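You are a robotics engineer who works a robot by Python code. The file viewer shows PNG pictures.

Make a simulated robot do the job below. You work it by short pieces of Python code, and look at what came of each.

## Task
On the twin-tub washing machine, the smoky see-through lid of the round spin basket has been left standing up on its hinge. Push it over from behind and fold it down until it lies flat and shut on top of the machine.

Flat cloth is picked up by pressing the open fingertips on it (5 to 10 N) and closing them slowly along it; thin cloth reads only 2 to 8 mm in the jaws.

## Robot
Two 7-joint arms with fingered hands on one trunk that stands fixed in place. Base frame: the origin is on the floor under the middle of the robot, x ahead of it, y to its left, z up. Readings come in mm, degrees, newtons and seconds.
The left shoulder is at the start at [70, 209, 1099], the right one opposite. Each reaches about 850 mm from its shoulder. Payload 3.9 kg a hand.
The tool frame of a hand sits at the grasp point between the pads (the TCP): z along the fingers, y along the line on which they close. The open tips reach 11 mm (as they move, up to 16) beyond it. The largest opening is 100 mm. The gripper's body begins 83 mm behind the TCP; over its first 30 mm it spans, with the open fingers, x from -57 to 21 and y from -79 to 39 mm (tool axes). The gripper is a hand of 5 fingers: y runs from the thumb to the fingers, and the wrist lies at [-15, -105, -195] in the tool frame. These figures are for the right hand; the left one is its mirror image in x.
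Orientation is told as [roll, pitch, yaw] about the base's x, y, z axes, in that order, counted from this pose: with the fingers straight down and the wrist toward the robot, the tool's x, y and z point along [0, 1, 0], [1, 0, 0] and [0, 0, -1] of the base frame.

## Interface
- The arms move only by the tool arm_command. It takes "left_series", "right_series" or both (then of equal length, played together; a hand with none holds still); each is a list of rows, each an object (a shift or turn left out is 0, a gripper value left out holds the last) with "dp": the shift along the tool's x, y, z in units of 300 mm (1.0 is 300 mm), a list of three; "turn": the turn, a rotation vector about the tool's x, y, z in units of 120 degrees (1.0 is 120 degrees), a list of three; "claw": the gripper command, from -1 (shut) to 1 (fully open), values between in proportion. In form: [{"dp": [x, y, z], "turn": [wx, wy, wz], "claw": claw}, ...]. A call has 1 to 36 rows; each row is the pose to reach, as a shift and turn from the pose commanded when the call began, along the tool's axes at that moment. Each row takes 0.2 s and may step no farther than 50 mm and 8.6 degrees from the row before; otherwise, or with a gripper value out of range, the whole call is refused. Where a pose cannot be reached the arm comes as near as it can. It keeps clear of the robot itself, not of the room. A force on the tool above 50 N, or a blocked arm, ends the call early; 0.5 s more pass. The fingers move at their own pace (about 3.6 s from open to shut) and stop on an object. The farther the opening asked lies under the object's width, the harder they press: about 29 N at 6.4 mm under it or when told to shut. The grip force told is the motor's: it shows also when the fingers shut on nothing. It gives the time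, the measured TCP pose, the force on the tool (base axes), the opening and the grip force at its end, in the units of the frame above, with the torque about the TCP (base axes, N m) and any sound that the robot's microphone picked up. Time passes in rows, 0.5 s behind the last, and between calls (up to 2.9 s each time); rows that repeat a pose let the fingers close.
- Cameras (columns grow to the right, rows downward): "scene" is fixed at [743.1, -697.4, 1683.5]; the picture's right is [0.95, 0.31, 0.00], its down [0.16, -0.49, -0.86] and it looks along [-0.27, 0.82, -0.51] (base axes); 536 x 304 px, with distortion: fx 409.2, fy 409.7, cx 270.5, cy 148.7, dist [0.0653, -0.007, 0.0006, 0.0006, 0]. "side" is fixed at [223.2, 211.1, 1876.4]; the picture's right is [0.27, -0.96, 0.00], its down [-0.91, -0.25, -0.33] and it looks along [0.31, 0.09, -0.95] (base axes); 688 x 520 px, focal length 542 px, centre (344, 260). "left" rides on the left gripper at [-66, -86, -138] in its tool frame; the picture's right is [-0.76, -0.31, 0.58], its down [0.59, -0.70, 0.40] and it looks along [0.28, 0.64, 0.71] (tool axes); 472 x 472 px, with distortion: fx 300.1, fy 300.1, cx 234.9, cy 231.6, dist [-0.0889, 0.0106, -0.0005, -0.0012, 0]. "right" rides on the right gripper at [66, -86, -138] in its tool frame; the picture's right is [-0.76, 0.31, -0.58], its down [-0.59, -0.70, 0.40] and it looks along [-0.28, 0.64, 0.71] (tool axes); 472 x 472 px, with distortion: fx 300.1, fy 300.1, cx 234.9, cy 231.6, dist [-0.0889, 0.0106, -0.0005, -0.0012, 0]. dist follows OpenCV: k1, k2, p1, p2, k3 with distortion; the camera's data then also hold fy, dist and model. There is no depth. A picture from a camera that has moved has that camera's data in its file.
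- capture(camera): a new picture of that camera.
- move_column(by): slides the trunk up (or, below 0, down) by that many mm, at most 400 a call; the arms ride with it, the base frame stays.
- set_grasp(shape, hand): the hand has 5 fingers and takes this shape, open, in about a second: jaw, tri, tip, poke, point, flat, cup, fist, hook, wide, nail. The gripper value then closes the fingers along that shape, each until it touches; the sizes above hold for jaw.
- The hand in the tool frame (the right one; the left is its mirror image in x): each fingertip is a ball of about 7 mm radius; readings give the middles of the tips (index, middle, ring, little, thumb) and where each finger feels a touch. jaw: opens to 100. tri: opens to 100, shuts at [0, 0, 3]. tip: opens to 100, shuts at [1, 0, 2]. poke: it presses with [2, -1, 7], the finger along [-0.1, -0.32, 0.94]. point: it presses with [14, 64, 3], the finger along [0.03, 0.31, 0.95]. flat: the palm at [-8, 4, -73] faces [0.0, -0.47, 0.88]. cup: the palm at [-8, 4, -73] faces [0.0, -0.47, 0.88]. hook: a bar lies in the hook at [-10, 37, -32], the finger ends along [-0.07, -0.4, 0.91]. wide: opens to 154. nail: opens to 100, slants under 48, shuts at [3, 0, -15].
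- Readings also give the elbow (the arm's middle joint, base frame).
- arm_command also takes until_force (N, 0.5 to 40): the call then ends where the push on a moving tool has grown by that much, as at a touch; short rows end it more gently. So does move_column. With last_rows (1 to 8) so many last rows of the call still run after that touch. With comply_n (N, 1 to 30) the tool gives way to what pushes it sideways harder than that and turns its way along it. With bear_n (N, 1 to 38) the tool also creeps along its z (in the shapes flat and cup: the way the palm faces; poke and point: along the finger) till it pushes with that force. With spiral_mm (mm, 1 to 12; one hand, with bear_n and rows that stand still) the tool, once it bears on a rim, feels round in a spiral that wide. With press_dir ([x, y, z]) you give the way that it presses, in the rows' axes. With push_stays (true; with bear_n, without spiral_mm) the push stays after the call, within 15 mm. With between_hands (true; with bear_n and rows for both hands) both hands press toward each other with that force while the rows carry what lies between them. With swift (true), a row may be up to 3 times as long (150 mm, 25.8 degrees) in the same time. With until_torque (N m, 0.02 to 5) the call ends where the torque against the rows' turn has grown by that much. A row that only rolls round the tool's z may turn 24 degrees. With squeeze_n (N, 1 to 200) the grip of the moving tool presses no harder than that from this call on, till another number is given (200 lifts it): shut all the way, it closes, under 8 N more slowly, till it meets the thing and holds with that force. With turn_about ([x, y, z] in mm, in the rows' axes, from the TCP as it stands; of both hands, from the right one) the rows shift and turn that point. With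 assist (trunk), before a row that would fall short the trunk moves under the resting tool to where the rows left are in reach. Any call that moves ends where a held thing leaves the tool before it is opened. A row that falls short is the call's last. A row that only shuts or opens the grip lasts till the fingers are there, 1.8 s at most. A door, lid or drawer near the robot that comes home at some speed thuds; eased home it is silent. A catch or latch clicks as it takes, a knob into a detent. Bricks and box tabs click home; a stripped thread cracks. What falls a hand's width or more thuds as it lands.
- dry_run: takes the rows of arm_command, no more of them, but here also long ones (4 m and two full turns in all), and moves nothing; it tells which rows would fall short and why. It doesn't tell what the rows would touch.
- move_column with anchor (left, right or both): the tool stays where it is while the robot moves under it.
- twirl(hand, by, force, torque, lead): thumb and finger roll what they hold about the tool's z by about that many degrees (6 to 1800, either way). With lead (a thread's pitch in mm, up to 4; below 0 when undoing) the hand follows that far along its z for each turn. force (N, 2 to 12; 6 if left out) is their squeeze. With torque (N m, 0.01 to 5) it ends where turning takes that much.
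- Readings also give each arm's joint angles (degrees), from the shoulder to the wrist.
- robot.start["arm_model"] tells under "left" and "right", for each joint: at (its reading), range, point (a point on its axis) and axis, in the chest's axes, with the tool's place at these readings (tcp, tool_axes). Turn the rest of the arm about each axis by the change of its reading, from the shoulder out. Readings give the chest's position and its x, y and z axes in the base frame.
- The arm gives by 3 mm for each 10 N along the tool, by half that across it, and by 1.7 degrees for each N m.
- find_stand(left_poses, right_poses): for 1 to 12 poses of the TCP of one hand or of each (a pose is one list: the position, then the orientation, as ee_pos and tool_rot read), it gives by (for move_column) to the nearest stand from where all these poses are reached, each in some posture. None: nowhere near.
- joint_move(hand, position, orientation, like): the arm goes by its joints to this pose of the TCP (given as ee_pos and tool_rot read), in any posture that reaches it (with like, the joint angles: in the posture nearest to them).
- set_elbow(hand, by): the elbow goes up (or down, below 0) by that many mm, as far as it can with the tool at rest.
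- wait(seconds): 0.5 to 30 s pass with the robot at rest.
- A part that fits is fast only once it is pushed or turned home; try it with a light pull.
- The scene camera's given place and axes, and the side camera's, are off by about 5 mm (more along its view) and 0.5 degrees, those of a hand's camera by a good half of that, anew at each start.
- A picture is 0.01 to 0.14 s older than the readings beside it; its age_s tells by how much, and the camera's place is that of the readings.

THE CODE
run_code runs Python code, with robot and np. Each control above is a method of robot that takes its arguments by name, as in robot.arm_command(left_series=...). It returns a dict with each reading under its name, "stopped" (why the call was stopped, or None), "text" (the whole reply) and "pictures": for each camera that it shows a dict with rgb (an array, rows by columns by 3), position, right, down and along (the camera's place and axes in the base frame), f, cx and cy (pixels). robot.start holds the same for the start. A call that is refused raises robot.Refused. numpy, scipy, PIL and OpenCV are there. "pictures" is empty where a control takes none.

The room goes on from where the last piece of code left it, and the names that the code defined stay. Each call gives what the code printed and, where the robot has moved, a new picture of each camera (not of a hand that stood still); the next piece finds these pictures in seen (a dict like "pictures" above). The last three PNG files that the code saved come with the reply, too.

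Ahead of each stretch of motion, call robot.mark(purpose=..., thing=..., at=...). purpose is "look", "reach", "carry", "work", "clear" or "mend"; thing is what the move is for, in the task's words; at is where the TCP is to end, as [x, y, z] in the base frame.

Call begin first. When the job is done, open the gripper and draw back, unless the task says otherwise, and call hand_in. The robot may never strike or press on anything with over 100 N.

Request:
begin()

```text
The code runs in /workdir/runs/start0.
time_s: 0.0
left_ee_pos: [423.9, 536.5, 1228.5]
left_tool_rot: [-0.1, 0.1, 0.0]
left_contact_force: [0.8, 0.8, 0.0]
left_moment: [0.0, -0.02, -0.01]
left_opening: 99.7
left_grip_force: 0.1
left_shape: jaw
left_fingertips: [[-6.2, 55.7, 0.1], [11.4, 56.6, 3.6], [27.4, 58.7, 0.4], [42.8, 53.8, -20.3], [0.1, -58.0, 2.5]]
left_joint angles: [137.3, -0.2, -96.1, 74.9, -140.6, 122.1, 62.0]
left_elbow: [264.8, 236.8, 1315.1]
right_ee_pos: [433.1, 0.8, 1188.7]
right_tool_rot: [0.0, 0.0, 26.2]
right_contact_force: [0.2, 0.7, -0.2]
right_moment: [-0.01, -0.04, 0.0]
right_opening: 99.8
right_grip_force: 0.0
right_shape: jaw
right_fingertips: [[6.0, 54.9, 0.8], [-10.8, 56.5, 3.9], [-28.3, 57.0, -0.2], [-43.2, 52.7, -20.4], [-0.4, -58.2, 3.0]]
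right_joint angles: [145.1, 37.4, 80.1, 106.7, 86.9, 88.1, -160.5]
right_elbow: [215.9, -362.9, 1297.3]
trunk travel left (down, up): [-741.0, 99.0]
chest position: [0.1, 0.2, 1098.7]
chest axes: [[1.0, 0.0, 0.0], [0.0, 1.0, 0.0], [0.0, 0.0, 1.0]]
at 0 s; pictures: scene, right, left, side
```

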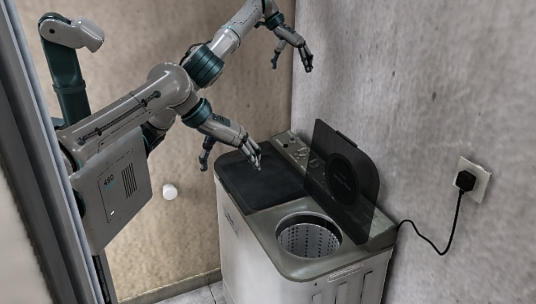

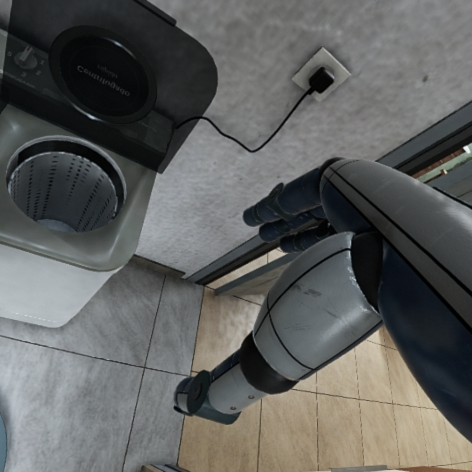

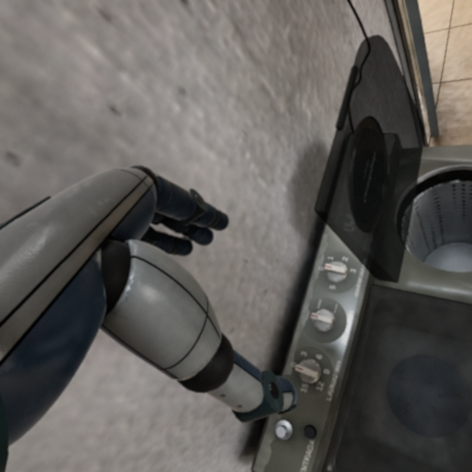

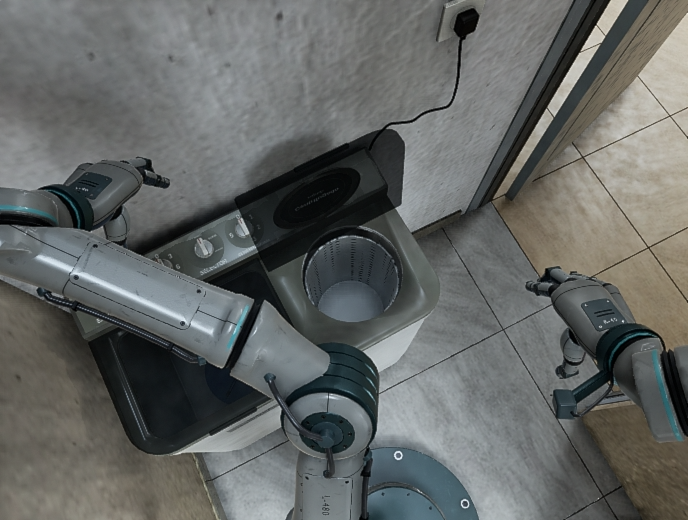

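```python
from PIL import Image
import cv2, json
P=robot.start['pictures']
for k,v in P.items():
    print(k,{a:(b if a!='rgb' else b.shape) for a,b in v.items()})
print(robot.start['arm_model'])
def up(img,box,s,name,gain=1.0,gamma=1.0):
    x0,y0,x1,y1=box
    a=img[y0:y1,x0:x1].astype(float)/255
    a=np.clip(a*gain,0,1)**gamma
    a=cv2.resize((a*255).astype(np.uint8),None,fx=s,fy=s,interpolation=cv2.INTER_CUBIC)
    Image.fromarray(a).save(name)
up(P['scene']['rgb'],(200,90,420,304),5,'a.png',gamma=0.7)
up(P['side']['rgb'],(200,100,460,360),4,'b.png',gamma=0.7)
up(P['right']['rgb'],(0,0,260,300),4,'c.png',gamma=0.7)
```

```text
scene {'position': array([ 743.1, -697.4, 1683.5]), 'right': array([0.9496, 0.3134, 0.    ]), 'down': array([ 0.1606, -0.4867, -0.8587]), 'along': array([-0.2691,  0.8154, -0.5125]), 'f': 409.2, 'cx': 270.5, 'cy': 148.7, 'fy': 409.7, 'dist': array([ 0.0653, -0.007 ,  0.0006,  0.0006,  0.    ]), 'model': 'radial', 'age_s': 0.042, 'rgb': (304, 536, 3)}
right {'position': array([ 325.2,   22.7, 1325.7]), 'right': array([ 0.608 , -0.5448,  0.5776]), 'down': array([-0.3712, -0.8381, -0.3998]), 'along': array([ 0.7018,  0.0287, -0.7117]), 'f': 300.1, 'cx': 234.9, 'cy': 231.6, 'fy': 300.1, 'dist': array([-0.0889,  0.0106, -0.0005, -0.0012,  0.    ]), 'model': 'radial', 'age_s': 0.021, 'rgb': (472, 472, 3)}
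left {'position': array([ 337.4,  470.2, 1365.8]), 'right': array([-0.3065, -0.7578, -0.5759]), 'down': array([-0.7036,  0.5879, -0.3992]), 'along': array([ 0.6411,  0.2828, -0.7134]), 'f': 300.1, 'cx': 234.9, 'cy': 231.6, 'fy': 300.1, 'dist': array([-0.0889,  0.0106, -0.0005, -0.0012,  0.    ]), 'model': 'radial', 'age_s': 0.039, 'rgb': (472, 472, 3)}
side {'position': array([ 223.2,  211.1, 1876.4]), 'right': array([ 0.2662, -0.9639,  0.    ]), 'down': array([-0.9115, -0.2517, -0.3251]), 'along': array([ 0.3134,  0.0866, -0.9457]), 'f': 541.9, 'cx': 344.0, 'cy': 260.0, 'age_s': 0.031, 'rgb': (520, 688, 3)}
{'left': {'at': [137.34, -0.2, -96.09, 74.86, -140.56, 122.06, 62.03], 'range': [[-66.0, 170.0], [-23.0, 147.0], [-147.0, 147.0], [2.0, 144.0], [-164.0, 164.0], [-164.0, 164.0], [-172.0, 172.0]], 'point': [[70.0, 139.5, 0.0], [70.0, 208.7, 0.0], [128.6, 208.4, 63.6], [263.0, 237.3, 214.1], [294.2, 332.8, 263.0], [317.9, 552.5, 323.5], [351.1, 552.5, 279.6]], 'axis': [[0.0, -1.0, 0.0], [-0.7354, 0.0, 0.6776], [-0.6776, 0.0034, -0.7354], [-0.7315, -0.1062, 0.6735], [-0.1038, -0.9589, -0.2639], [-0.9118, -0.406, -0.0614], [-0.6021, -0.0004, 0.7984]], 'slides': [False, False, False, False, False, False, False], 'tcp': [423.2, 537.6, 128.6], 'tool_axes': [[0.0002, 1.0, 0.0006], [1.0, -0.0002, 0.0003], [0.0003, 0.0006, -1.0]]}, 'right': {'at': [145.06, 37.37, 80.06, 106.68, 86.9, 88.14, -160.5], 'range': [[-66.0, 170.0], [-23.0, 147.0], [-147.0, 147.0], [2.0, 144.0], [-164.0, 164.0], [-164.0, 164.0], [-172.0, 172.0]], 'point': [[70.0, -139.5, 0.0], [70.0, -208.8, 0.0], [109.3, -261.2, 56.3], [215.5, -360.4, 199.3], [268.4, -271.4, 241.4], [344.7, -59.7, 284.4], [374.4, -45.1, 240.5]], 'axis': [[0.0, -1.0, 0.0], [0.8198, 0.0, -0.5727], [0.4552, -0.6069, 0.6515], [-0.7474, 0.1372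, 0.65], [0.3329, 0.9241, 0.1877], [-0.2956, 0.7641, -0.5733], [0.5406, 0.2645, -0.7986]], 'slides': [False, False, False, False, False, False, False], 'tcp': [432.6, 0.0, 89.4], 'tool_axes': [[-0.4393, 0.8983, 0.0001], [0.8983, 0.4393, 0.0], [0.0, 0.0001, -1.0]]}}
at 0 s; pictures: a.png, b.png, c.png
```

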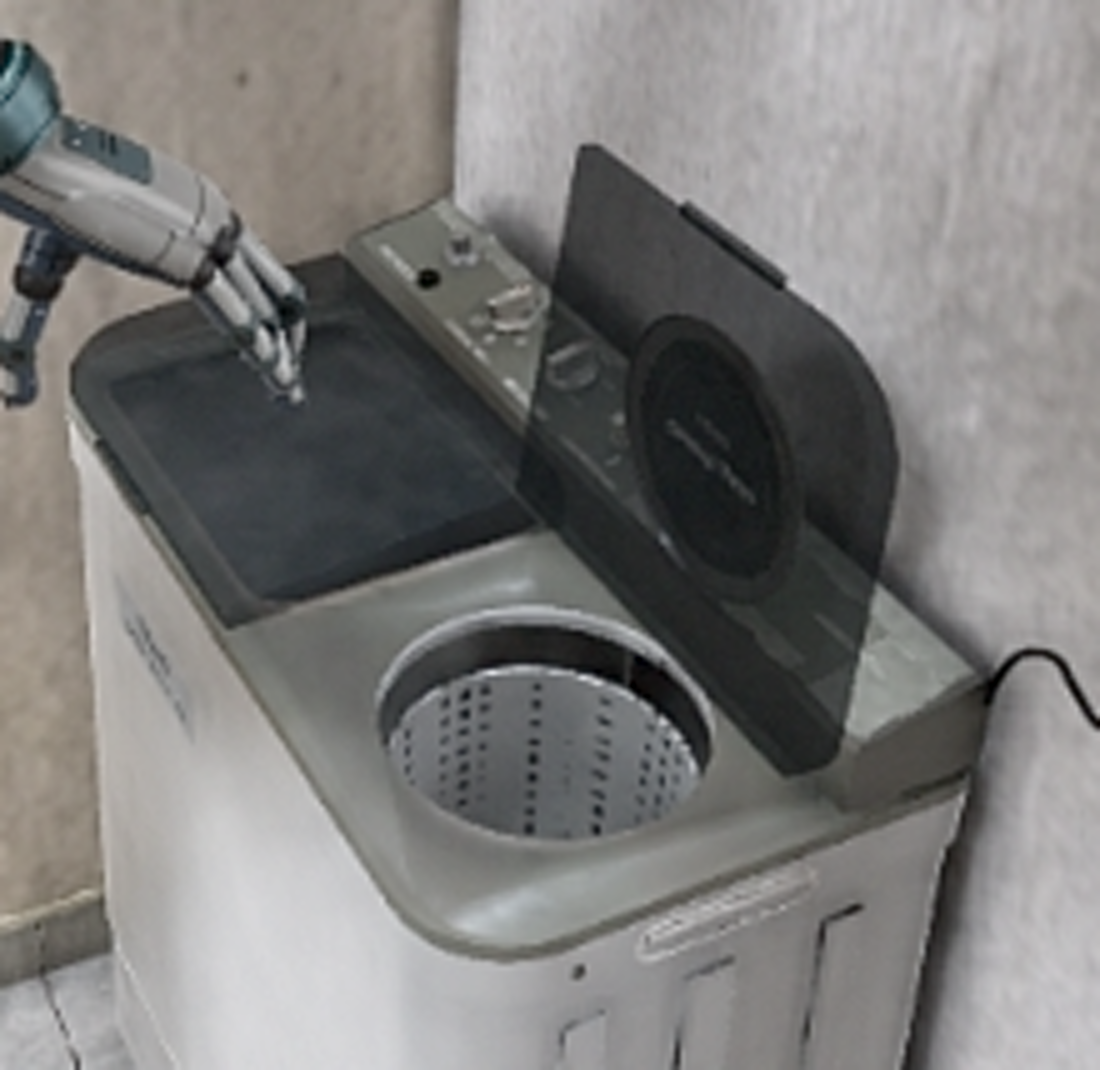

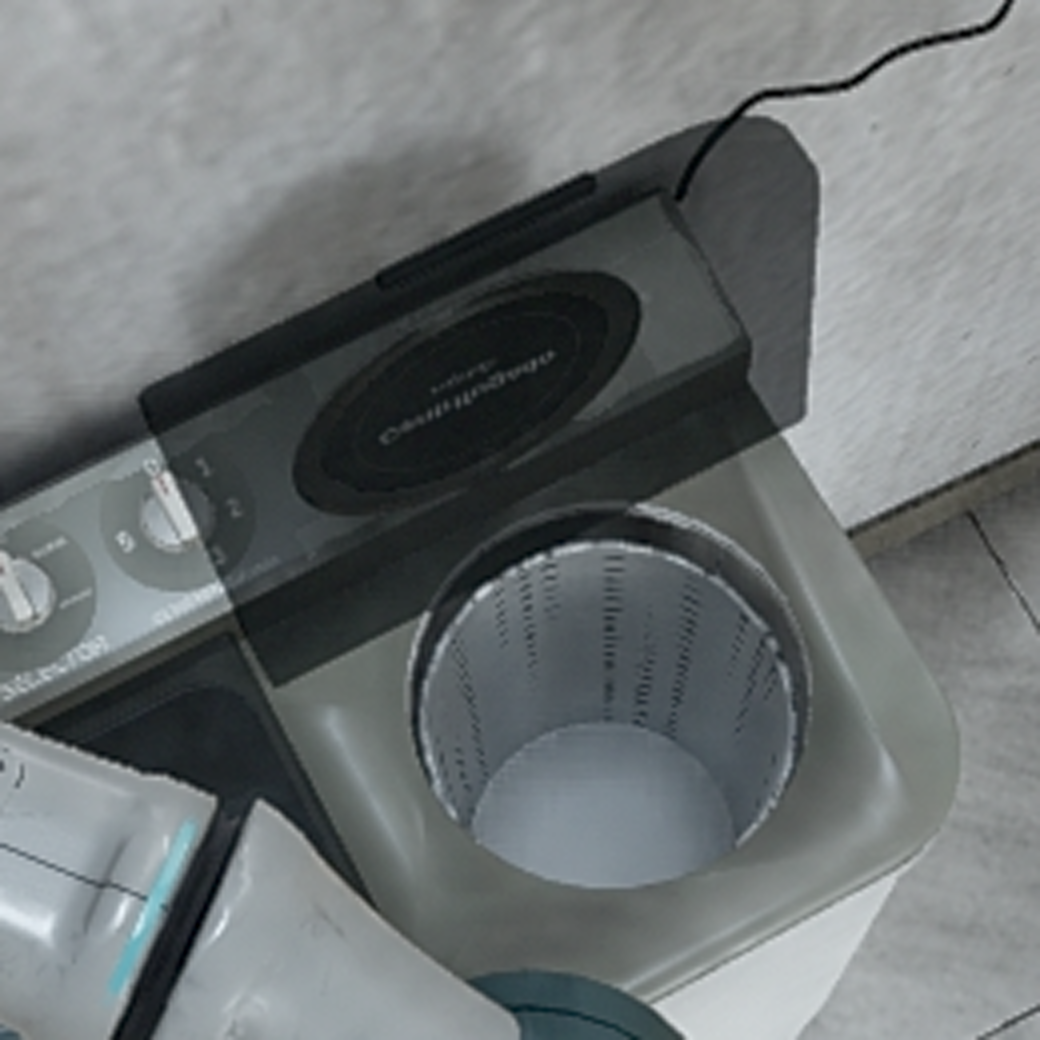

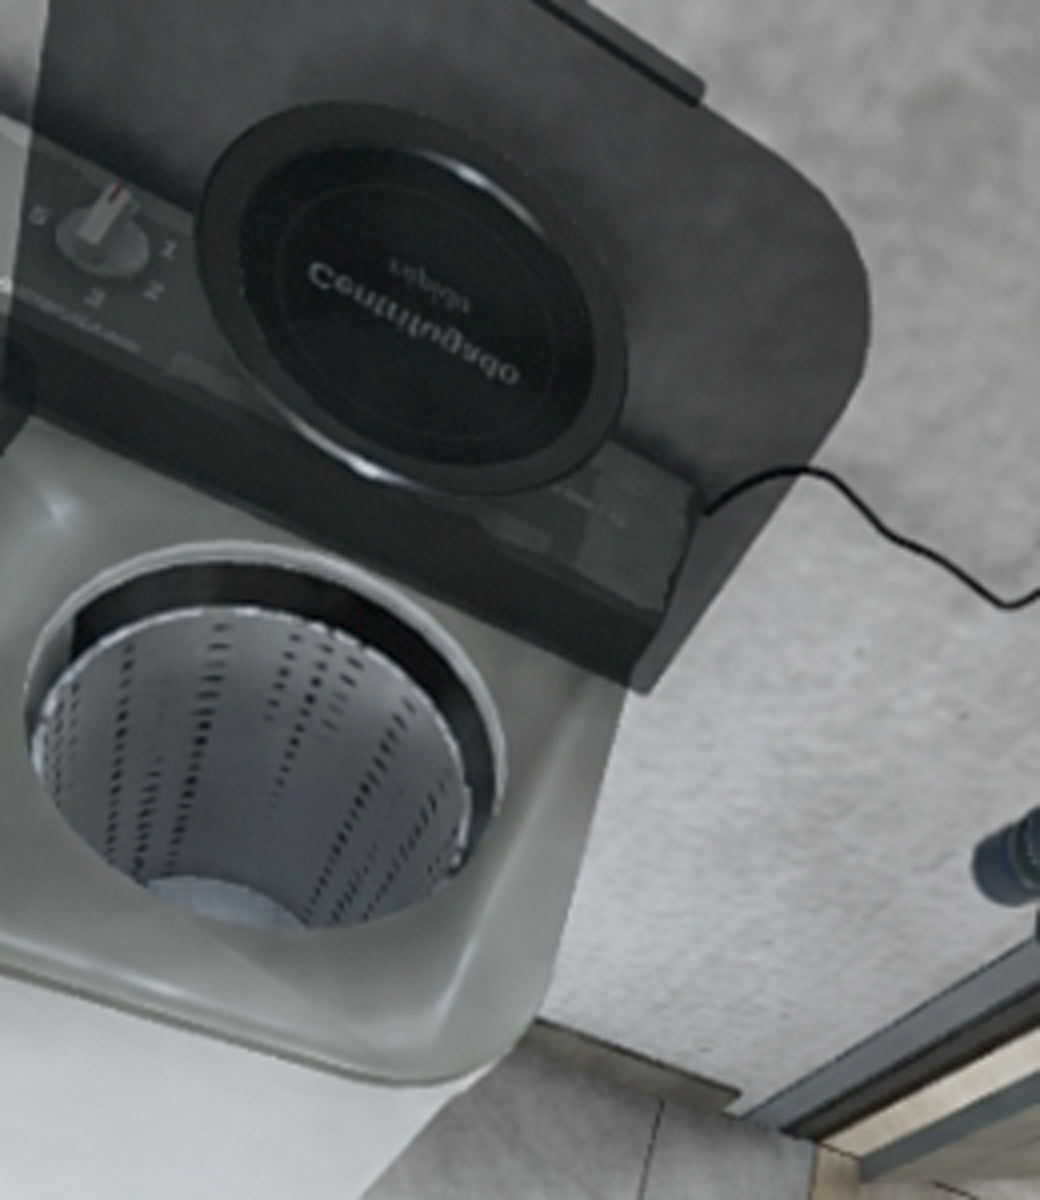

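```python
up(P['left']['rgb'],(272,0,472,320),4,'d.png',gamma=0.7)
def ray(c,uv):
    K=np.array([[c['f'],0,c['cx']],[0,c.get('fy',c['f']),c['cy']],[0,0,1]])
    d=np.array(c.get('dist',np.zeros(5)),float)
    p=cv2.undistortPoints(np.array([[uv]],float),K,d)[0,0]
    v=c['right']*p[0]+c['down']*p[1]+c['along']
    return np.array(c['position'],float),v/np.linalg.norm(v)
def proj(c,X):
    X=np.atleast_2d(np.array(X,float))
    Rm=np.array([c['right'],c['down'],c['along']])
    K=np.array([[c['f'],0,c['cx']],[0,c.get('fy',c['f']),c['cy']],[0,0,1]])
    d=np.array(c.get('dist',np.zeros(5)),float)
    Y=(X-c['position'])@Rm.T
    return cv2.projectPoints(Y,np.zeros(3),np.zeros(3),K,d)[0][:,0]
def tri(obs,PP=None):
    PP=PP or P
    A=np.zeros((3,3));b=np.zeros(3)
    for k,uv in obs.items():
        o,v=ray(PP[k],uv);M=np.eye(3)-np.outer(v,v);A+=M;b+=M@o
    X=np.linalg.solve(A,b)
    return X.round(1),{k:(proj(PP[k],X)[0]-uv).round(1).tolist() for k,uv in obs.items()}
def onz(c,uv,z):
    o,v=ray(c,uv);return o+v*(z-o[2])/v[2]
def cv(x0,y0,s): return lambda u,v:(x0+(u+.5)/s-.5,y0+(v+.5)/s-.5)
a=cv(200,90,5);b=cv(200,100,4);c=cv(0,0,4);d=cv(272,0,4)
F={'topleft':dict(scene=a(583,143),side=b(138,392),left=(315,209)),
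'tabR':dict(scene=a(785,282),side=b(595,180),right=c(703,95)),
'tabL':dict(scene=a(685,205),side=b(378,278)),
'hingeR':dict(scene=a(835,765),side=b(805,420),right=c(648,695)),
'hingeR2':dict(scene=a(790,777),side=b(805,420),right=c(648,695)),
'hingeR3':dict(side=b(805,420),right=c(648,695)),
'hingeL':dict(scene=a(515,487),side=b(275,687),left=(398,283)),
'plug':dict(scene=(465,181),side=(466,22),right=(321,80)),
'cord':dict(scene=a(990,700),side=b(680,198),right=c(708,512)),
}
for k,o in F.items(): print(k,*tri(o))
```

```text
topleft [ 525.1  475.5 1099.7] {'scene': [4.4, -2.1], 'side': [-1.1, 5.6], 'left': [7.4, 0.9]}
tabR [ 666.1  324.9 1104.8] {'scene': [2.1, -1.9], 'side': [0.7, 3.4], 'right': [-0.8, 2.0]}
tabL [ 598.   395.8 1104.1] {'scene': [2.3, -1.2], 'side': [0.8, 4.9]}
hingeR [723.6 228.2 835.3] {'scene': [-2.4, 1.0], 'side': [-1.5, -2.4], 'right': [1.4, -0.0]}
hingeR2 [712.2 222.4 839.4] {'scene': [2.5, -2.0], 'side': [0.1, 2.2], 'right': [-0.5, 2.5]}
hingeR3 [713.  224.3 845.6] {'side': [-0.4, 0.3], 'right': [0.5, 0.1]}
hingeL [496.8 446.7 836.7] {'scene': [3.5, -0.9], 'side': [-1.1, 3.2], 'left': [4.7, 0.8]}
plug [ 927.8  191.2 1136.4] {'scene': [3.0, -3.1], 'side': [-0.1, 4.1], 'right': [-0.7, 1.9]}
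cord [816.5 317.1 848.4] {'scene': [2.5, -2.2], 'side': [0.2, 2.6], 'right': [-0.5, 2.1]}
at 0 s; pictures: d.png
```

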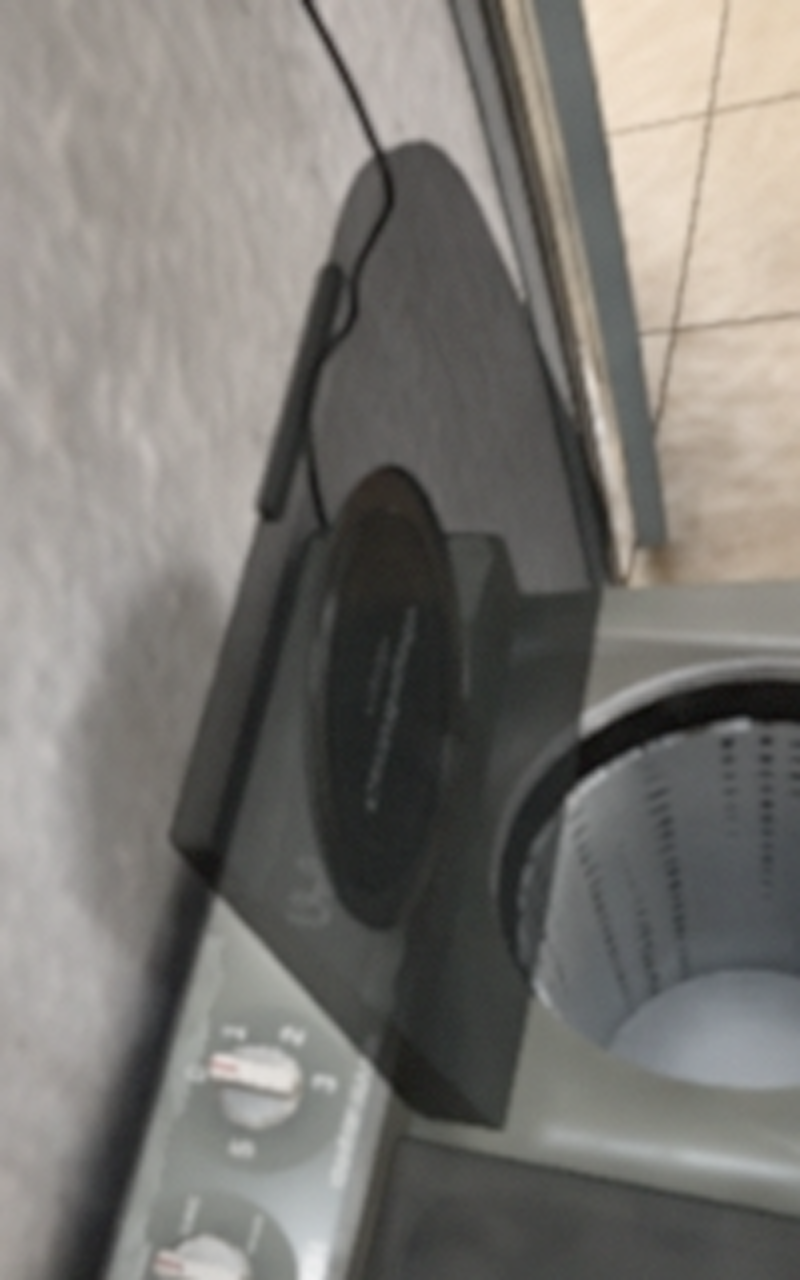

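```python
def avg(cam,n=6):
    ims=[robot.capture(camera=cam)['pictures'][cam] for i in range(n)]
    o=dict(ims[0]);o['rgb']=np.mean([i['rgb'].astype(float) for i in ims],0);return o
Q={k:avg(k) for k in P}
up(Q['scene']['rgb'],(280,160,410,270),9,'a.png',gamma=0.55)
up(Q['side']['rgb'],(200,180,330,300),9,'b.png',gamma=0.55)
up(Q['left']['rgb'],(242,200,472,472),4,'c.png',gamma=0.6)
```

```text
at 0 s; pictures: a.png, b.png, c.png
```

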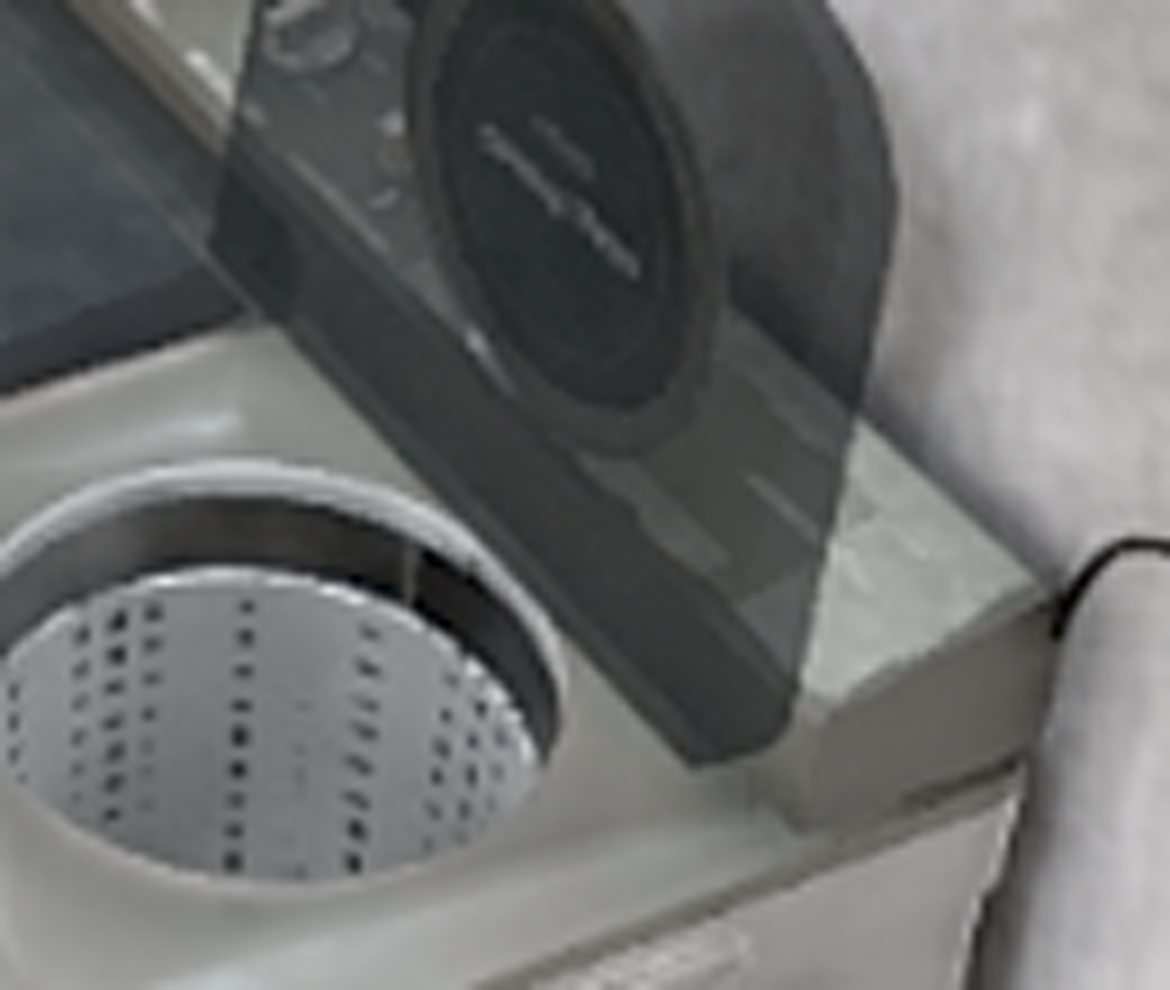

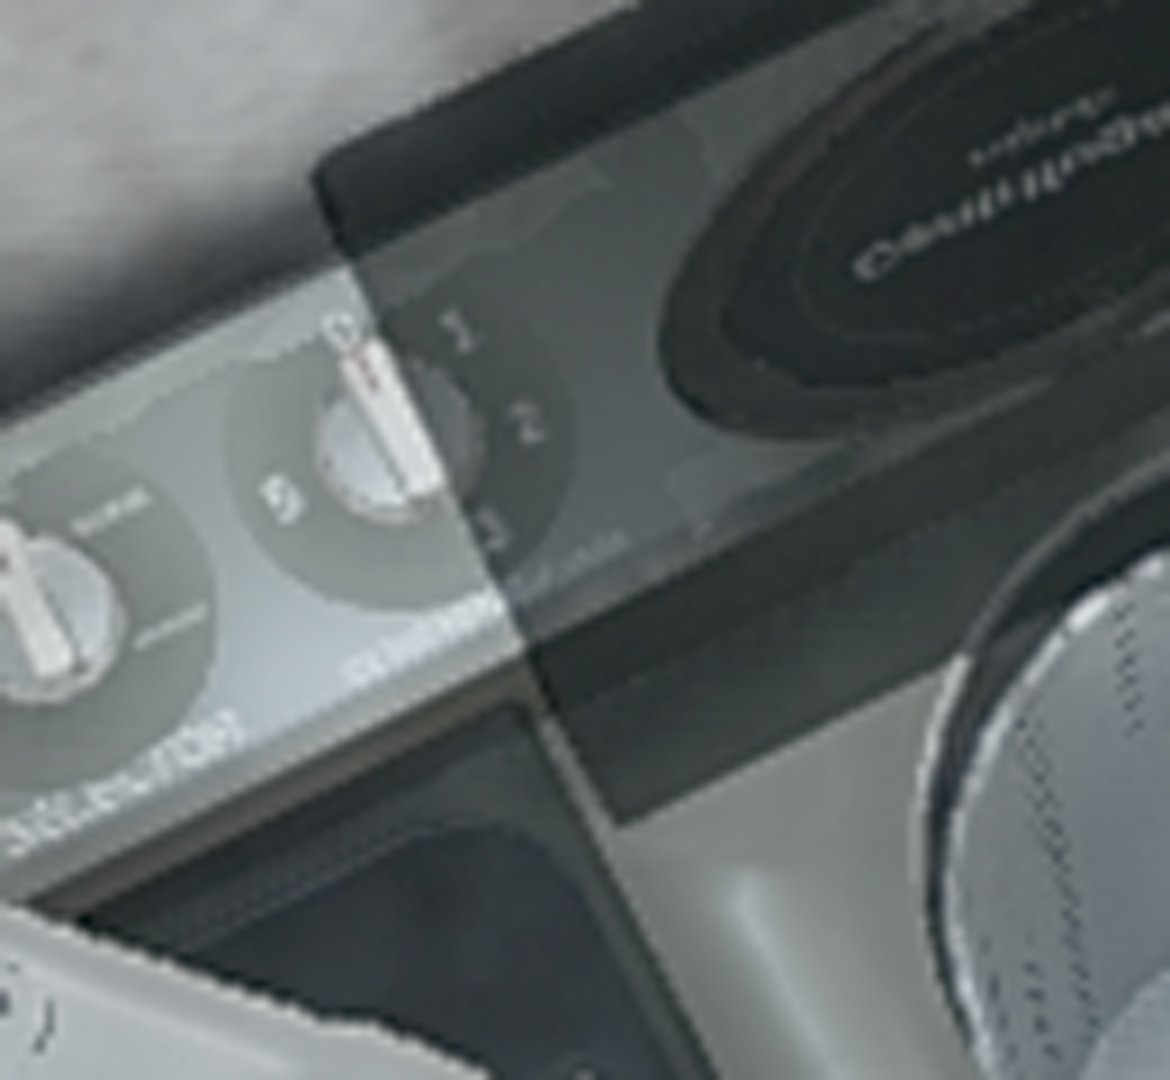

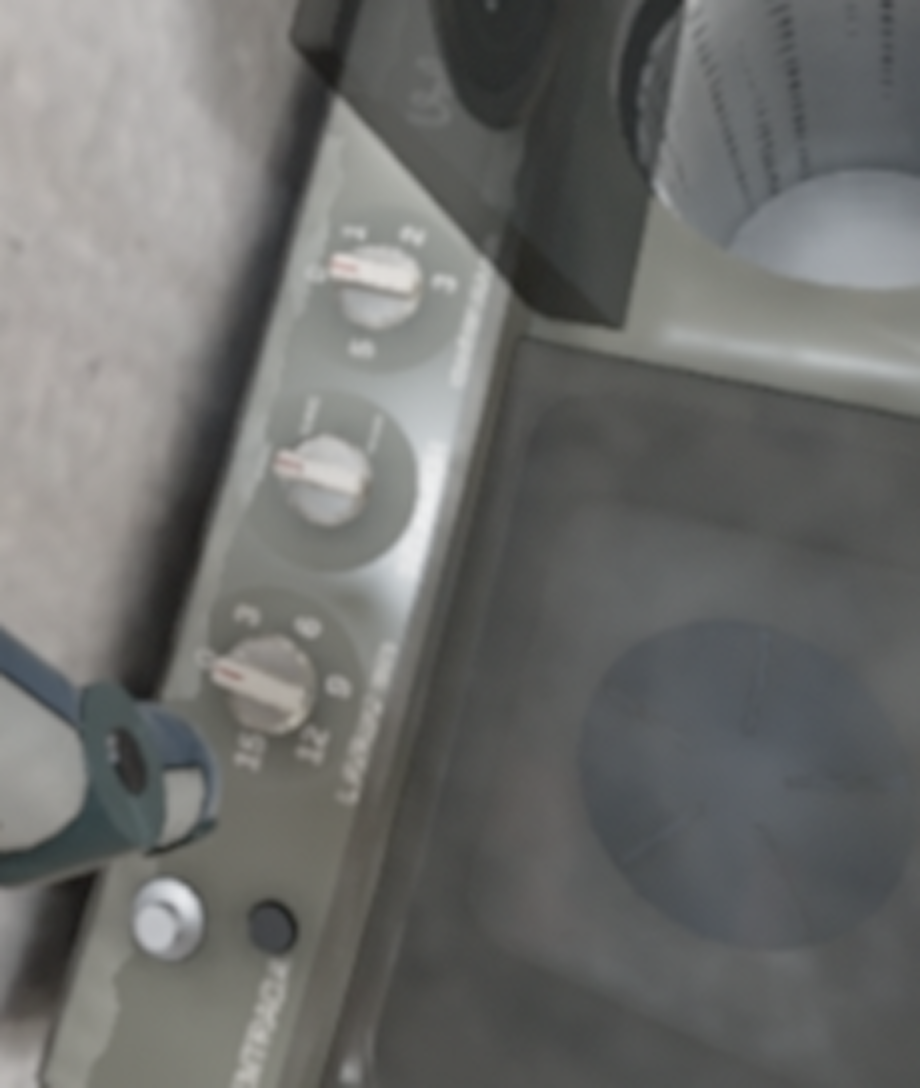

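```python
up(Q['side']['rgb'],(290,115,420,245),9,'a.png',gamma=0.55)
up(Q['right']['rgb'],(100,0,230,200),6,'b.png',gamma=0.55)
up(Q['scene']['rgb'],(270,110,390,210),9,'c.png',gamma=0.6)
```

```text
at 0 s; pictures: a.png, b.png, c.png
```

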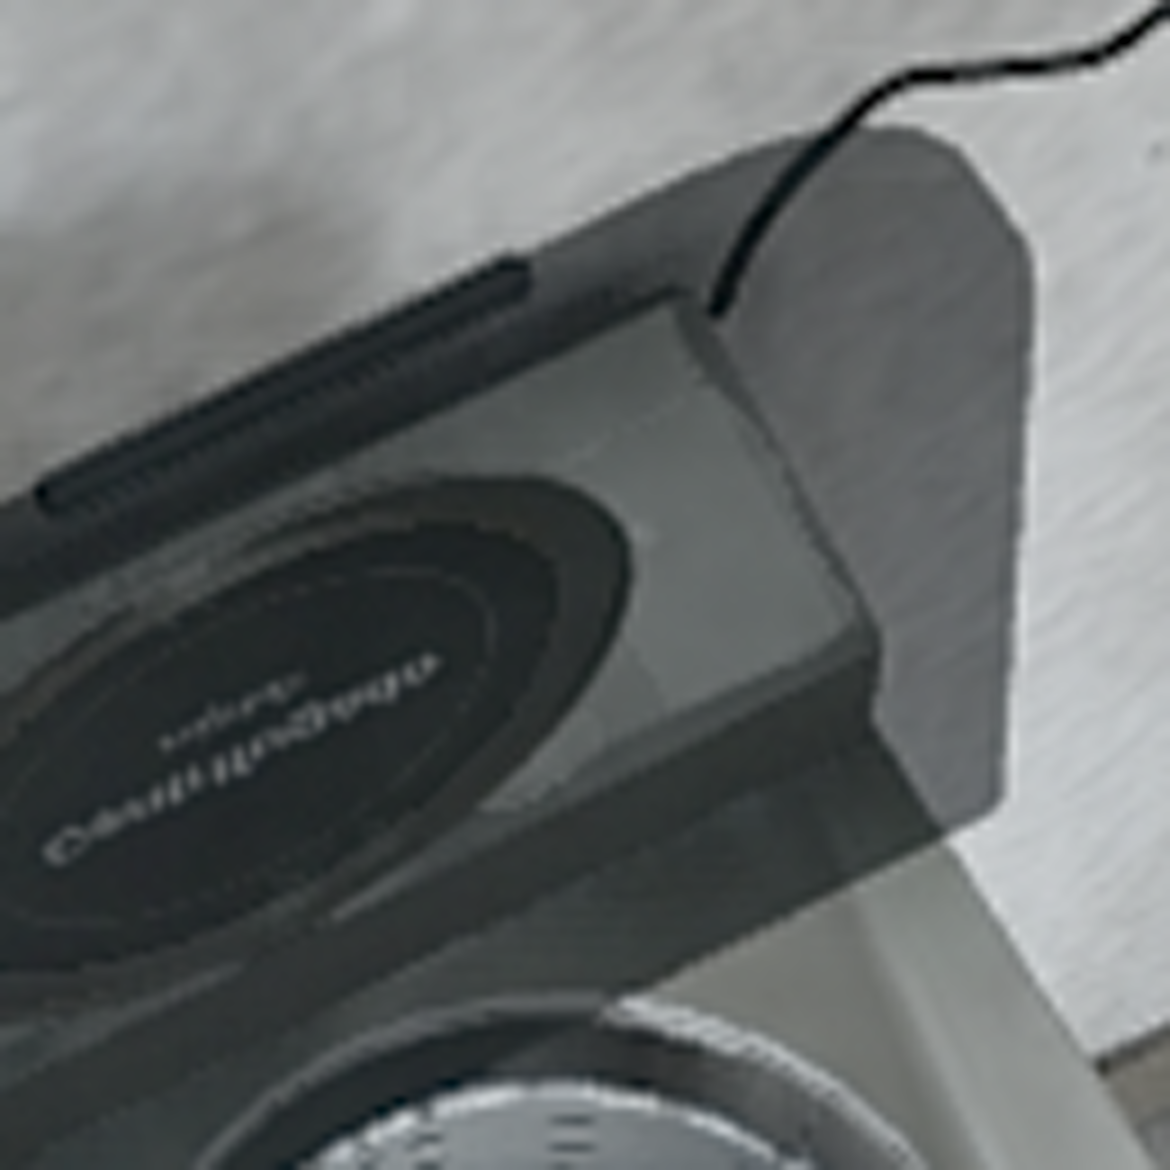

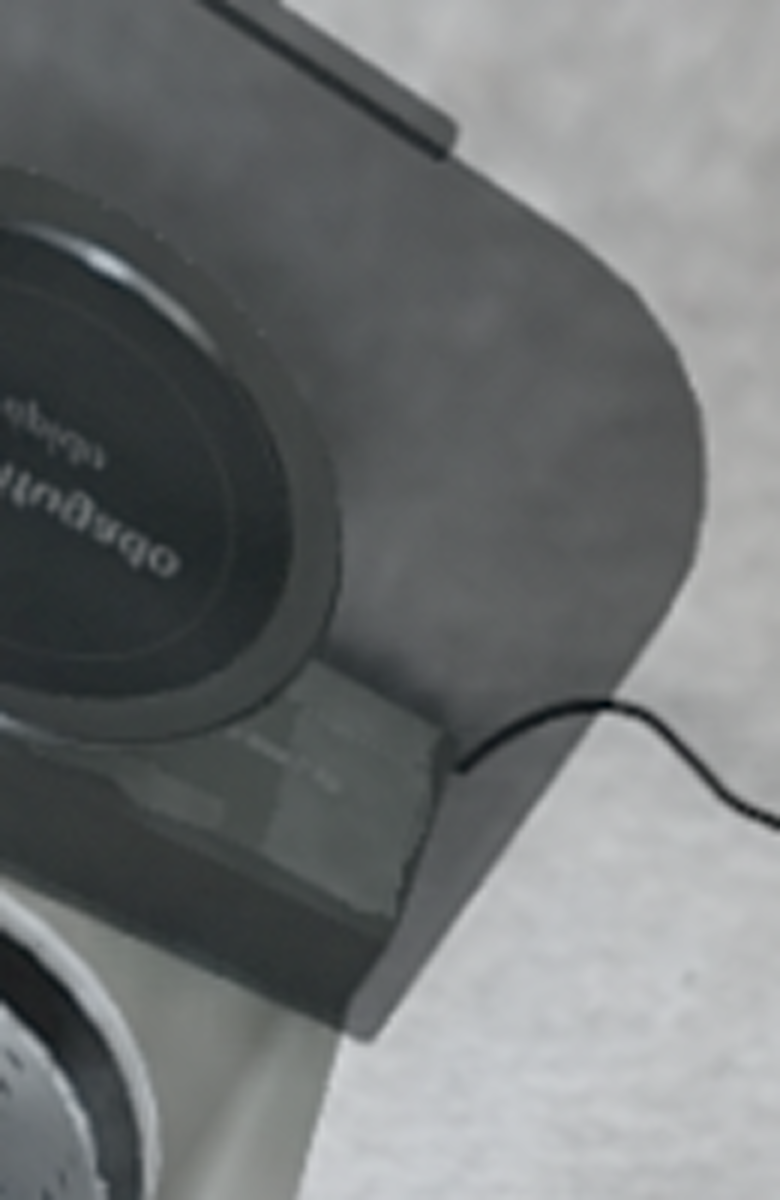

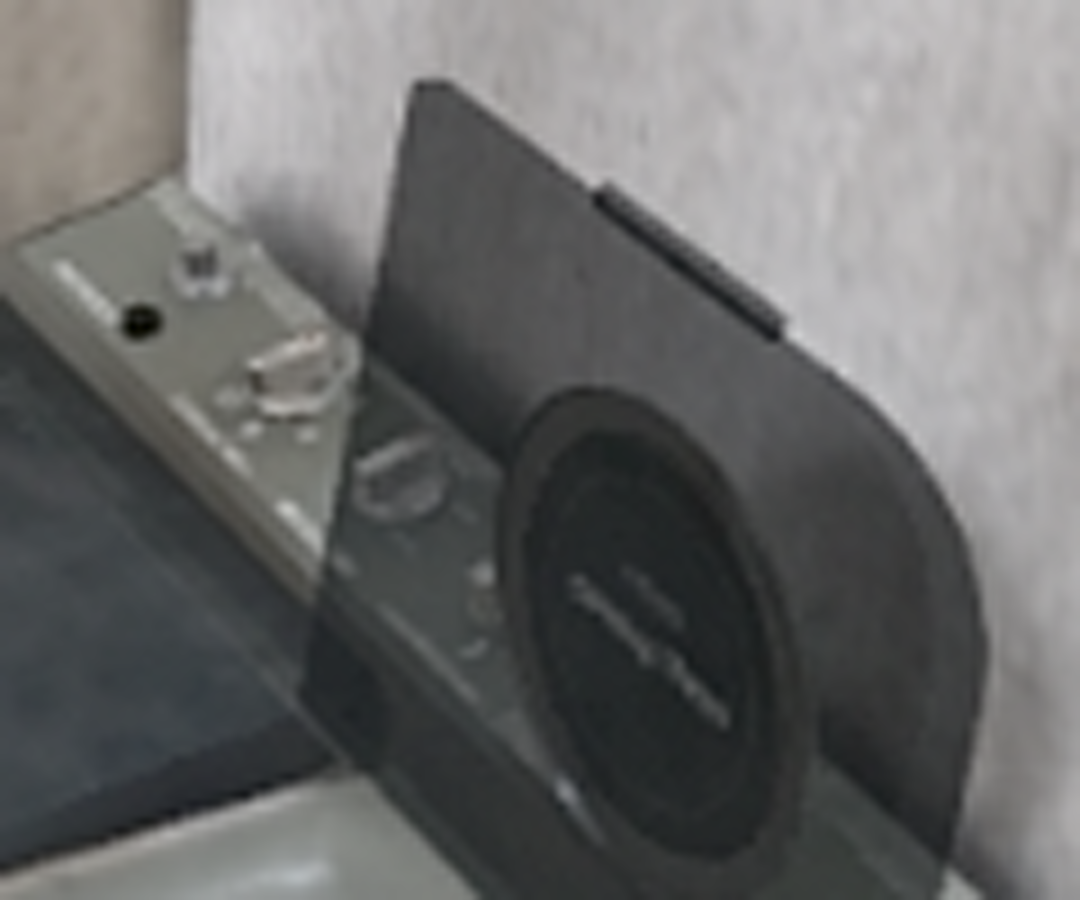

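```python
from scipy.optimize import least_squares
from scipy.spatial.transform import Rotation as Rot
a2=cv(280,160,9);b2=cv(200,180,9);c2=cv(242,200,4);b3=cv(290,115,9);r3=cv(100,0,6);a3=cv(270,110,9)
F={
'red':dict(side=b2(365,365),left=c2(343,265),right=c(117,190)),
'C':dict(side=b2(872,262),right=c(320,275),left=d(372,803),scene=a2(489,138)),
'o':dict(side=b3(425,665),right=r3(163,563),left=d(413,614),scene=a2(631,268)),
'5':dict(side=b2(283,498),left=c2(362,348),right=c(40,215)),
'2':dict(side=b2(525,422),left=c2(412,235),right=c(153,290)),
'1':dict(side=b2(457,332),left=c2(354,233),right=c(168,248)),
'3':dict(side=b2(495,533),left=c2(445,283),right=c(95,298)),
'dot':dict(scene=a3(141,322),left=c2(273,927)),
'red3':dict(scene=a3(312,340),left=c2(228,674)),
'red2':dict(side=b2(3,562),left=c2(288,462)),
'washcorner':dict(side=b2(520,698),left=c2(523,337)),
'flL':dict(side=b2(620,828),left=c2(622,328),scene=a2(208,250)),
'flR':dict(side=b3(1000,808),right=r3(372,1043),scene=a2(695,768)),
'tabRlow':dict(side=b3(530,290),right=r3(445,158),scene=a3(775,338)),
'tabRtop':dict(side=b3(520,255),right=r3(459,128),scene=a3(787,320),left=d(332,262)),
'tabLtop':dict(side=b3(35,485),scene=a3(605,183),left=d(260,512)),
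'cord':dict(side=b3(717,315),right=r3(459,770),scene=a2(1055,632),left=d(322,530)),
'topleft':dict(scene=a3(438,80),side=b2(318,165),left=c2(292,42)),
'plug':dict(scene=(465,181),side=(466,22),right=(321,80)),
'tile':dict(side=(503,329),right=(145,367)),
'consFR':dict(side=b3(868,625),right=r3(392,915),scene=a2(835,705)),
}
cams=list(P); names=list(F)
X0=np.array([tri(F[n])[0] for n in names])
def adj(c,p):
    o=dict(c);Rr=Rot.from_rotvec(np.radians(p[3:])).as_matrix()
    o['position']=c['position']+p[:3]
    for k in('right','down','along'):o[k]=Rr@c[k]
    return o
def res(x):
    r=[];C={k:adj(P[k],x[6*i:6*i+6]) for i,k in enumerate(cams)}
    for i,k in enumerate(cams):
        s=1 if k in('scene','side') else .55
        r+=list(x[6*i:6*i+3]/(4*s))+list(x[6*i+3:6*i+6]/(.4*s))
    X=x[24:].reshape(-1,3)
    for n,Xi in zip(names,X):
        for k,uv in F[n].items(): r+=list((proj(C[k],Xi)[0]-uv)/.7)
    return np.array(r)
S=least_squares(res,np.r_[np.zeros(24),X0.ravel()],loss='soft_l1')
CP={k:S.x[6*i:6*i+6] for i,k in enumerate(cams)}
C={k:adj(P[k],CP[k]) for k in cams}
for k in cams:print(k,CP[k].round(2))
for n in names: print(n,*tri(F[n],C))
```

```text
scene [ 1.57  1.13  1.24  0.22 -0.54 -0.42]
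right [-0.04 -0.34 -1.87 -0.09  0.06 -0.02]
left [ 0.21 -0.3   1.59 -0.02  0.15  0.03]
side [-2.33  1.05 -0.76  0.17 -0.08 -0.01]
red [580.9 530.4 873. ] {'side': [0.1, 0.2], 'left': [-0.2, -0.1], 'right': [-0.1, -0.0]}
C [610.6 416.3 931.9] {'side': [-0.1, 0.1], 'right': [-0.4, -0.1], 'left': [-0.3, -0.6], 'scene': [-0.0, 0.1]}
o [670.9 353.4 933.6] {'side': [-0.1, 0.3], 'right': [0.6, 0.1], 'left': [0.1, 0.4], 'scene': [0.1, -0.2]}
5 [555.5 546.8 844. ] {'side': [0.2, 0.1], 'left': [-0.2, 0.1], 'right': [-0.1, -0.1]}
2 [588.5 500.2 842. ] {'side': [0.2, 0.1], 'left': [-0.0, 0.3], 'right': [0.1, -0.2]}
1 [603.7 521.1 847.2] {'side': [0.1, 0.1], 'left': [-0.1, 0.0], 'right': [-0.0, -0.1]}
3 [562.  499.9 838.4] {'side': [-0.2, -0.0], 'left': [0.2, 0.0], 'right': [0.1, -0.0]}
dot [367.9 696.9 842.2] {'scene': [-0.1, 0.0], 'left': [-0.2, -0.2]}
red3 [455.5 659.6 870.4] {'scene': [0.0, -0.0], 'left': [0.0, 0.0]}
red2 [517.3 594.  871.3] {'side': [-0.2, -0.8], 'left': [0.8, 0.5]}
washcorner [531.  486.8 816.8] {'side': [-0.0, 0.4], 'left': [-0.4, -0.4]}
flL [503.8 450.9 833.9] {'side': [0.1, -0.1], 'left': [0.4, 0.5], 'scene': [0.2, -0.1]}
flR [720.  228.3 832.4] {'side': [0.0, -0.0], 'right': [-0.1, -0.2], 'scene': [-0.0, 0.1]}
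tabRlow [ 672.8  331.3 1095.9] {'side': [-0.0, -0.4], 'right': [-0.1, -0.2], 'scene': [-0.2, 0.2]}
tabRtop [ 675.2  333.5 1102.1] {'side': [0.2, -0.1], 'right': [-0.0, 0.3], 'scene': [-0.3, 0.0], 'left': [-0.8, -0.1]}
tabLtop [ 606.2  405.2 1102.3] {'side': [-0.3, 0.2], 'scene': [0.0, 0.1], 'left': [-0.1, -0.5]}
cord [826.8 325.4 839.2] {'side': [-0.2, -0.4], 'right': [0.1, -0.4], 'scene': [0.3, -0.0], 'left': [1.1, 0.4]}
topleft [ 534.9  481.4 1094. ] {'scene': [0.4, -0.1], 'side': [-0.4, 0.5], 'left': [0.8, -0.2]}
plug [ 937.9  195.2 1132.9] {'scene': [0.3, -0.3], 'side': [0.2, 0.3], 'right': [-0.3, 0.1]}
tile [ 750.7 -219.5  -14.6] {'side': [-0.0, -0.0], 'right': [-0.1, 0.0]}
consFR [758.7 271.3 834. ] {'side': [-0.6, -0.7], 'right': [0.3, 0.7], 'scene': [-0.4, -0.1]}
at 0 s; pictures: none, as the robot has not moved
```

```python
yaw=np.radians(44.2)
N=np.array([np.cos(yaw),np.sin(yaw),0]);U=np.array([np.sin(yaw),-np.cos(yaw),0]);Z=np.array([0,0,1.])
M=np.array([U,N,Z])
toM=lambda X:(M@np.array(X)).round(1)
toB=lambda m:np.array(m,float)@M
for n in names: print(n,toM(tri(F[n],C)[0]))
def onu(c,uv,u):
    o,v=ray(c,uv);return toM(o+v*(u-o@U)/(v@U))
print('left profile (left cam)')
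for p in[(292,42),(300,55),(535,312),(622,328)]: print(p,onu(C['left'],c2(*p),28))
print('left profile (scene)')
for p in[(438,80),(415,83),(298,690)]: print(p,onu(C['scene'],a3(*p),28))
print('right profile (scene)')
for p in[(695,768),(770,750),(790,720),(900,200)]: print(p,onu(C['scene'],a2(*p),338))
print('wash lid front corner',onu(C['scene'],a(230,628),22))
print('wash lid back',onu(C['scene'],a2(290,315),22))
print('deck right edge')
for p in [(800,828),(1025,768),(500,975)]: print(onu(C['scene'],a2(*p),340))
for s in('left','right'):print(s,toM(robot.start[s+'_ee_pos']),toM(robot.start[s+'_elbow']))
print(toM([70,209,1099]),toM([70,-209,1099]))
# wall foot
for uv in [(420,238),(460,219)]: print('wall foot',toM(onz(C['side'],uv,0)))
for uv in [(135,262),(183,278)]: print('wall foot',toM(onz(C['right'],uv,0)))
print('socket corner',toM(tri(dict(scene=(459,156),right=(322,46)),C)[0]),toM(tri(dict(scene=(491,173),right=(352,74)),C)[0]))
```

```text
red [ 24.7 786.2 873. ]
C [127.2 728.  931.9]
o [214.4 727.4 933.6]
5 [ -4.7 779.5 844. ]
2 [ 51.7 770.6 842. ]
1 [ 47.3 796.1 847.2]
3 [ 33.4 751.4 838.4]
dot [-243.1  749.6  842.2]
red3 [-155.3  786.4  870.4]
red2 [-65.2 785.  871.3]
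washcorner [ 21.2 720.1 816.8]
flL [ 28.  675.5 833.9]
flR [338.3 675.3 832.4]
tabRlow [ 231.5  713.3 1095.9]
tabRtop [ 231.6  716.6 1102.1]
tabLtop [ 132.1  717.1 1102.3]
cord [343.1 819.6 839.2]
topleft [  27.8  719.1 1094. ]
plug [ 513.9  808.5 1132.9]
tile [680.7 385.2 -14.6]
consFR [334.4 733.1 834. ]
left profile (left cam)
(292, 42) [  28.   720.4 1093. ]
(300, 55) [  28.   721.4 1084.8]
(535, 312) [ 28.  711.2 836.9]
(622, 328) [ 28.  675.8 836.3]
left profile (scene)
(438, 80) [  28.   717.4 1093.9]
(415, 83) [  28.   707.7 1094.8]
(298, 690) [ 28.  674.4 838.7]
right profile (scene)
(695, 768) [338.  675.7 832.3]
(770, 750) [338.  706.3 827.6]
(790, 720) [338.  712.8 838.1]
(900, 200) [ 338.   721.2 1042.7]
wash lid front corner [ 22.  458.4 782.3]
wash lid back [ 22.  719.1 783.8]
deck right edge
[340.  723.2 787.6]
[340.  821.4 774.3]
[340.  605.  773.3]
left [ -89.1  677.9 1228.5] [  14.8  354.9 1315.1]
right [ 301.4  311.1 1188.7] [ 410.7  -98.2 1297.3]
[-101.   195.9 1099. ] [ 198.6  -95.5 1099. ]
wall foot [599.1 817.3   0. ]
wall foot [770.8 810.3   0. ]
wall foot [532.7 829.    0. ]
wall foot [787.1 823.1   0. ]
socket corner [ 472.1  821.3 1175.1] [ 557.5  820.2 1177.3]
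at 0 s; pictures: none, as the robot has not moved
```

```python
R0=np.array([[0,1,0],[1,0,0],[0,0,-1.]]).T
def Rrpy(r): return Rot.from_euler('xyz',r,degrees=True).as_matrix()@R0
def rpy(Rm): return Rot.from_matrix(Rm@R0.T).as_euler('xyz',degrees=True)
def Rp(p,yw=44.2): return Rrpy([0,-p,yw])
print(Rp(30).T@M.T)
Hn,Hz=718,826
def arc(u,al,r,off=0):
    t=np.radians(al)
    return toB([u,Hn-r*np.cos(t)+off*np.sin(t),Hz+r*np.sin(t)+off*np.cos(t)])
cmd={s:(np.array(robot.start[s+'_ee_pos'],float),Rrpy(robot.start[s+'_tool_rot'])) for s in('left','right')}
def rows(s,poses):
    p0,Rc=cmd[s];out=[]
    for q in poses:
        r=dict(dp=(Rc.T@(q[0]-p0)/300).tolist(),turn=(Rot.from_matrix(Rc.T@q[1]).as_rotvec(degrees=True)/120).tolist())
        if len(q)>2 and q[2] is not None:r['claw']=float(q[2])
        out.append(r)
    return out
for s,u,p0,p1 in[('left',160,5,55),('left',160,5,40),('right',180,35,60),('right',180,45,60)]:
    ps=[(toB([u,716,1150]),Rp(p0))]+[(arc(u,al,245),Rp(p0+(p1-p0)*(89-al)/97)) for al in np.linspace(89,-8,12)]
    r=robot.dry_run(**{s+'_series':rows(s,ps)})
    print(s,u,p0,p1,r['text'])
print(r.keys())
for p in[(920,848),(650,1000)]: print('front edge',toM(onz(C['side'],b(*p),778)))
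for p in[(0,965),(380,1080)]: print('front edge',toM(onz(C['right'],c(*p),778)))
for p in[(235,635),(385,885)]: print('front edge',toM(onz(C['scene'],a(*p),778)))
```

```text
[[-1.00000000e+00 -1.58069696e-17  0.00000000e+00]
 [ 8.64313021e-17  8.66025404e-01  5.00000000e-01]
 [-8.90722899e-18  5.00000000e-01 -8.66025404e-01]]
left 160 5 55 left hand would fall short: row 3, 4, 5, 6, 7, 8, 9, 10, 11, 12, 13 (row 3: the arm would meet the robot's body; short by 27.0 mm and 3.0 degrees; another posture of the arm reaches the last pose; with assist the robot looks for a place from which the rows are in reach)
left fingertips at the last pose, as now bent (base frame): [[479.0, 236.0, 835.0], [471.0, 252.0, 835.0], [457.0, 262.0, 838.0], [432.0, 259.0, 847.0], [431.0, 198.0, 741.0]]
left 160 5 40 left hand would fall short: row 3, 4, 5, 6, 7, 8, 9, 10, 11, 12, 13 (row 3: the arm would meet the robot's body; short by 27.0 mm and 2.0 degrees; another posture of the arm reaches the last pose; with assist the robot looks for a place from which the rows are in reach)
left fingertips at the last pose, as now bent (base frame): [[487.0, 244.0, 826.0], [478.0, 259.0, 824.0], [465.0, 270.0, 828.0], [442.0, 269.0, 841.0], [422.0, 189.0, 751.0]]
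right 180 35 60 right hand would fall short: row 1, 2 (row 1: the arm would meet the robot's body; short by 33.0 mm and 3.0 degrees; another posture of the arm reaches the last pose; with assist the robot looks for a place from which the rows are in reach)
right fingertips at the last pose, as now bent (base frame): [[482.0, 225.0, 839.0], [497.0, 216.0, 839.0], [506.0, 201.0, 841.0], [502.0, 176.0, 848.0], [447.0, 183.0, 740.0]]
right 180 45 60 right hand would fall short: row 1 (row 1: the arm would meet the robot's body; short by 5.0 mm and 0.0 degrees; another posture of the arm reaches the last pose; with assist the robot looks for a place from which the rows are in reach)
right fingertips at the last pose, as now bent (base frame): [[482.0, 225.0, 839.0], [497.0, 216.0, 839.0], [506.0, 201.0, 841.0], [502.0, 176.0, 848.0], [447.0, 183.0, 740.0]]
dict_keys(['stopped', 'text', 'right hand would fall short', 'right fingertips at the last pose, as now bent (base frame)', 'pictures'])
front edge [283.4 455.7 778. ]
front edge [122.  454.4 778. ]
front edge [122.9 451.1 778. ]
front edge [276.4 450.5 778. ]
front edge [ 25.3 460.5 778. ]
front edge [266.  451.2 778. ]
at 0 s; pictures: scene, side
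```

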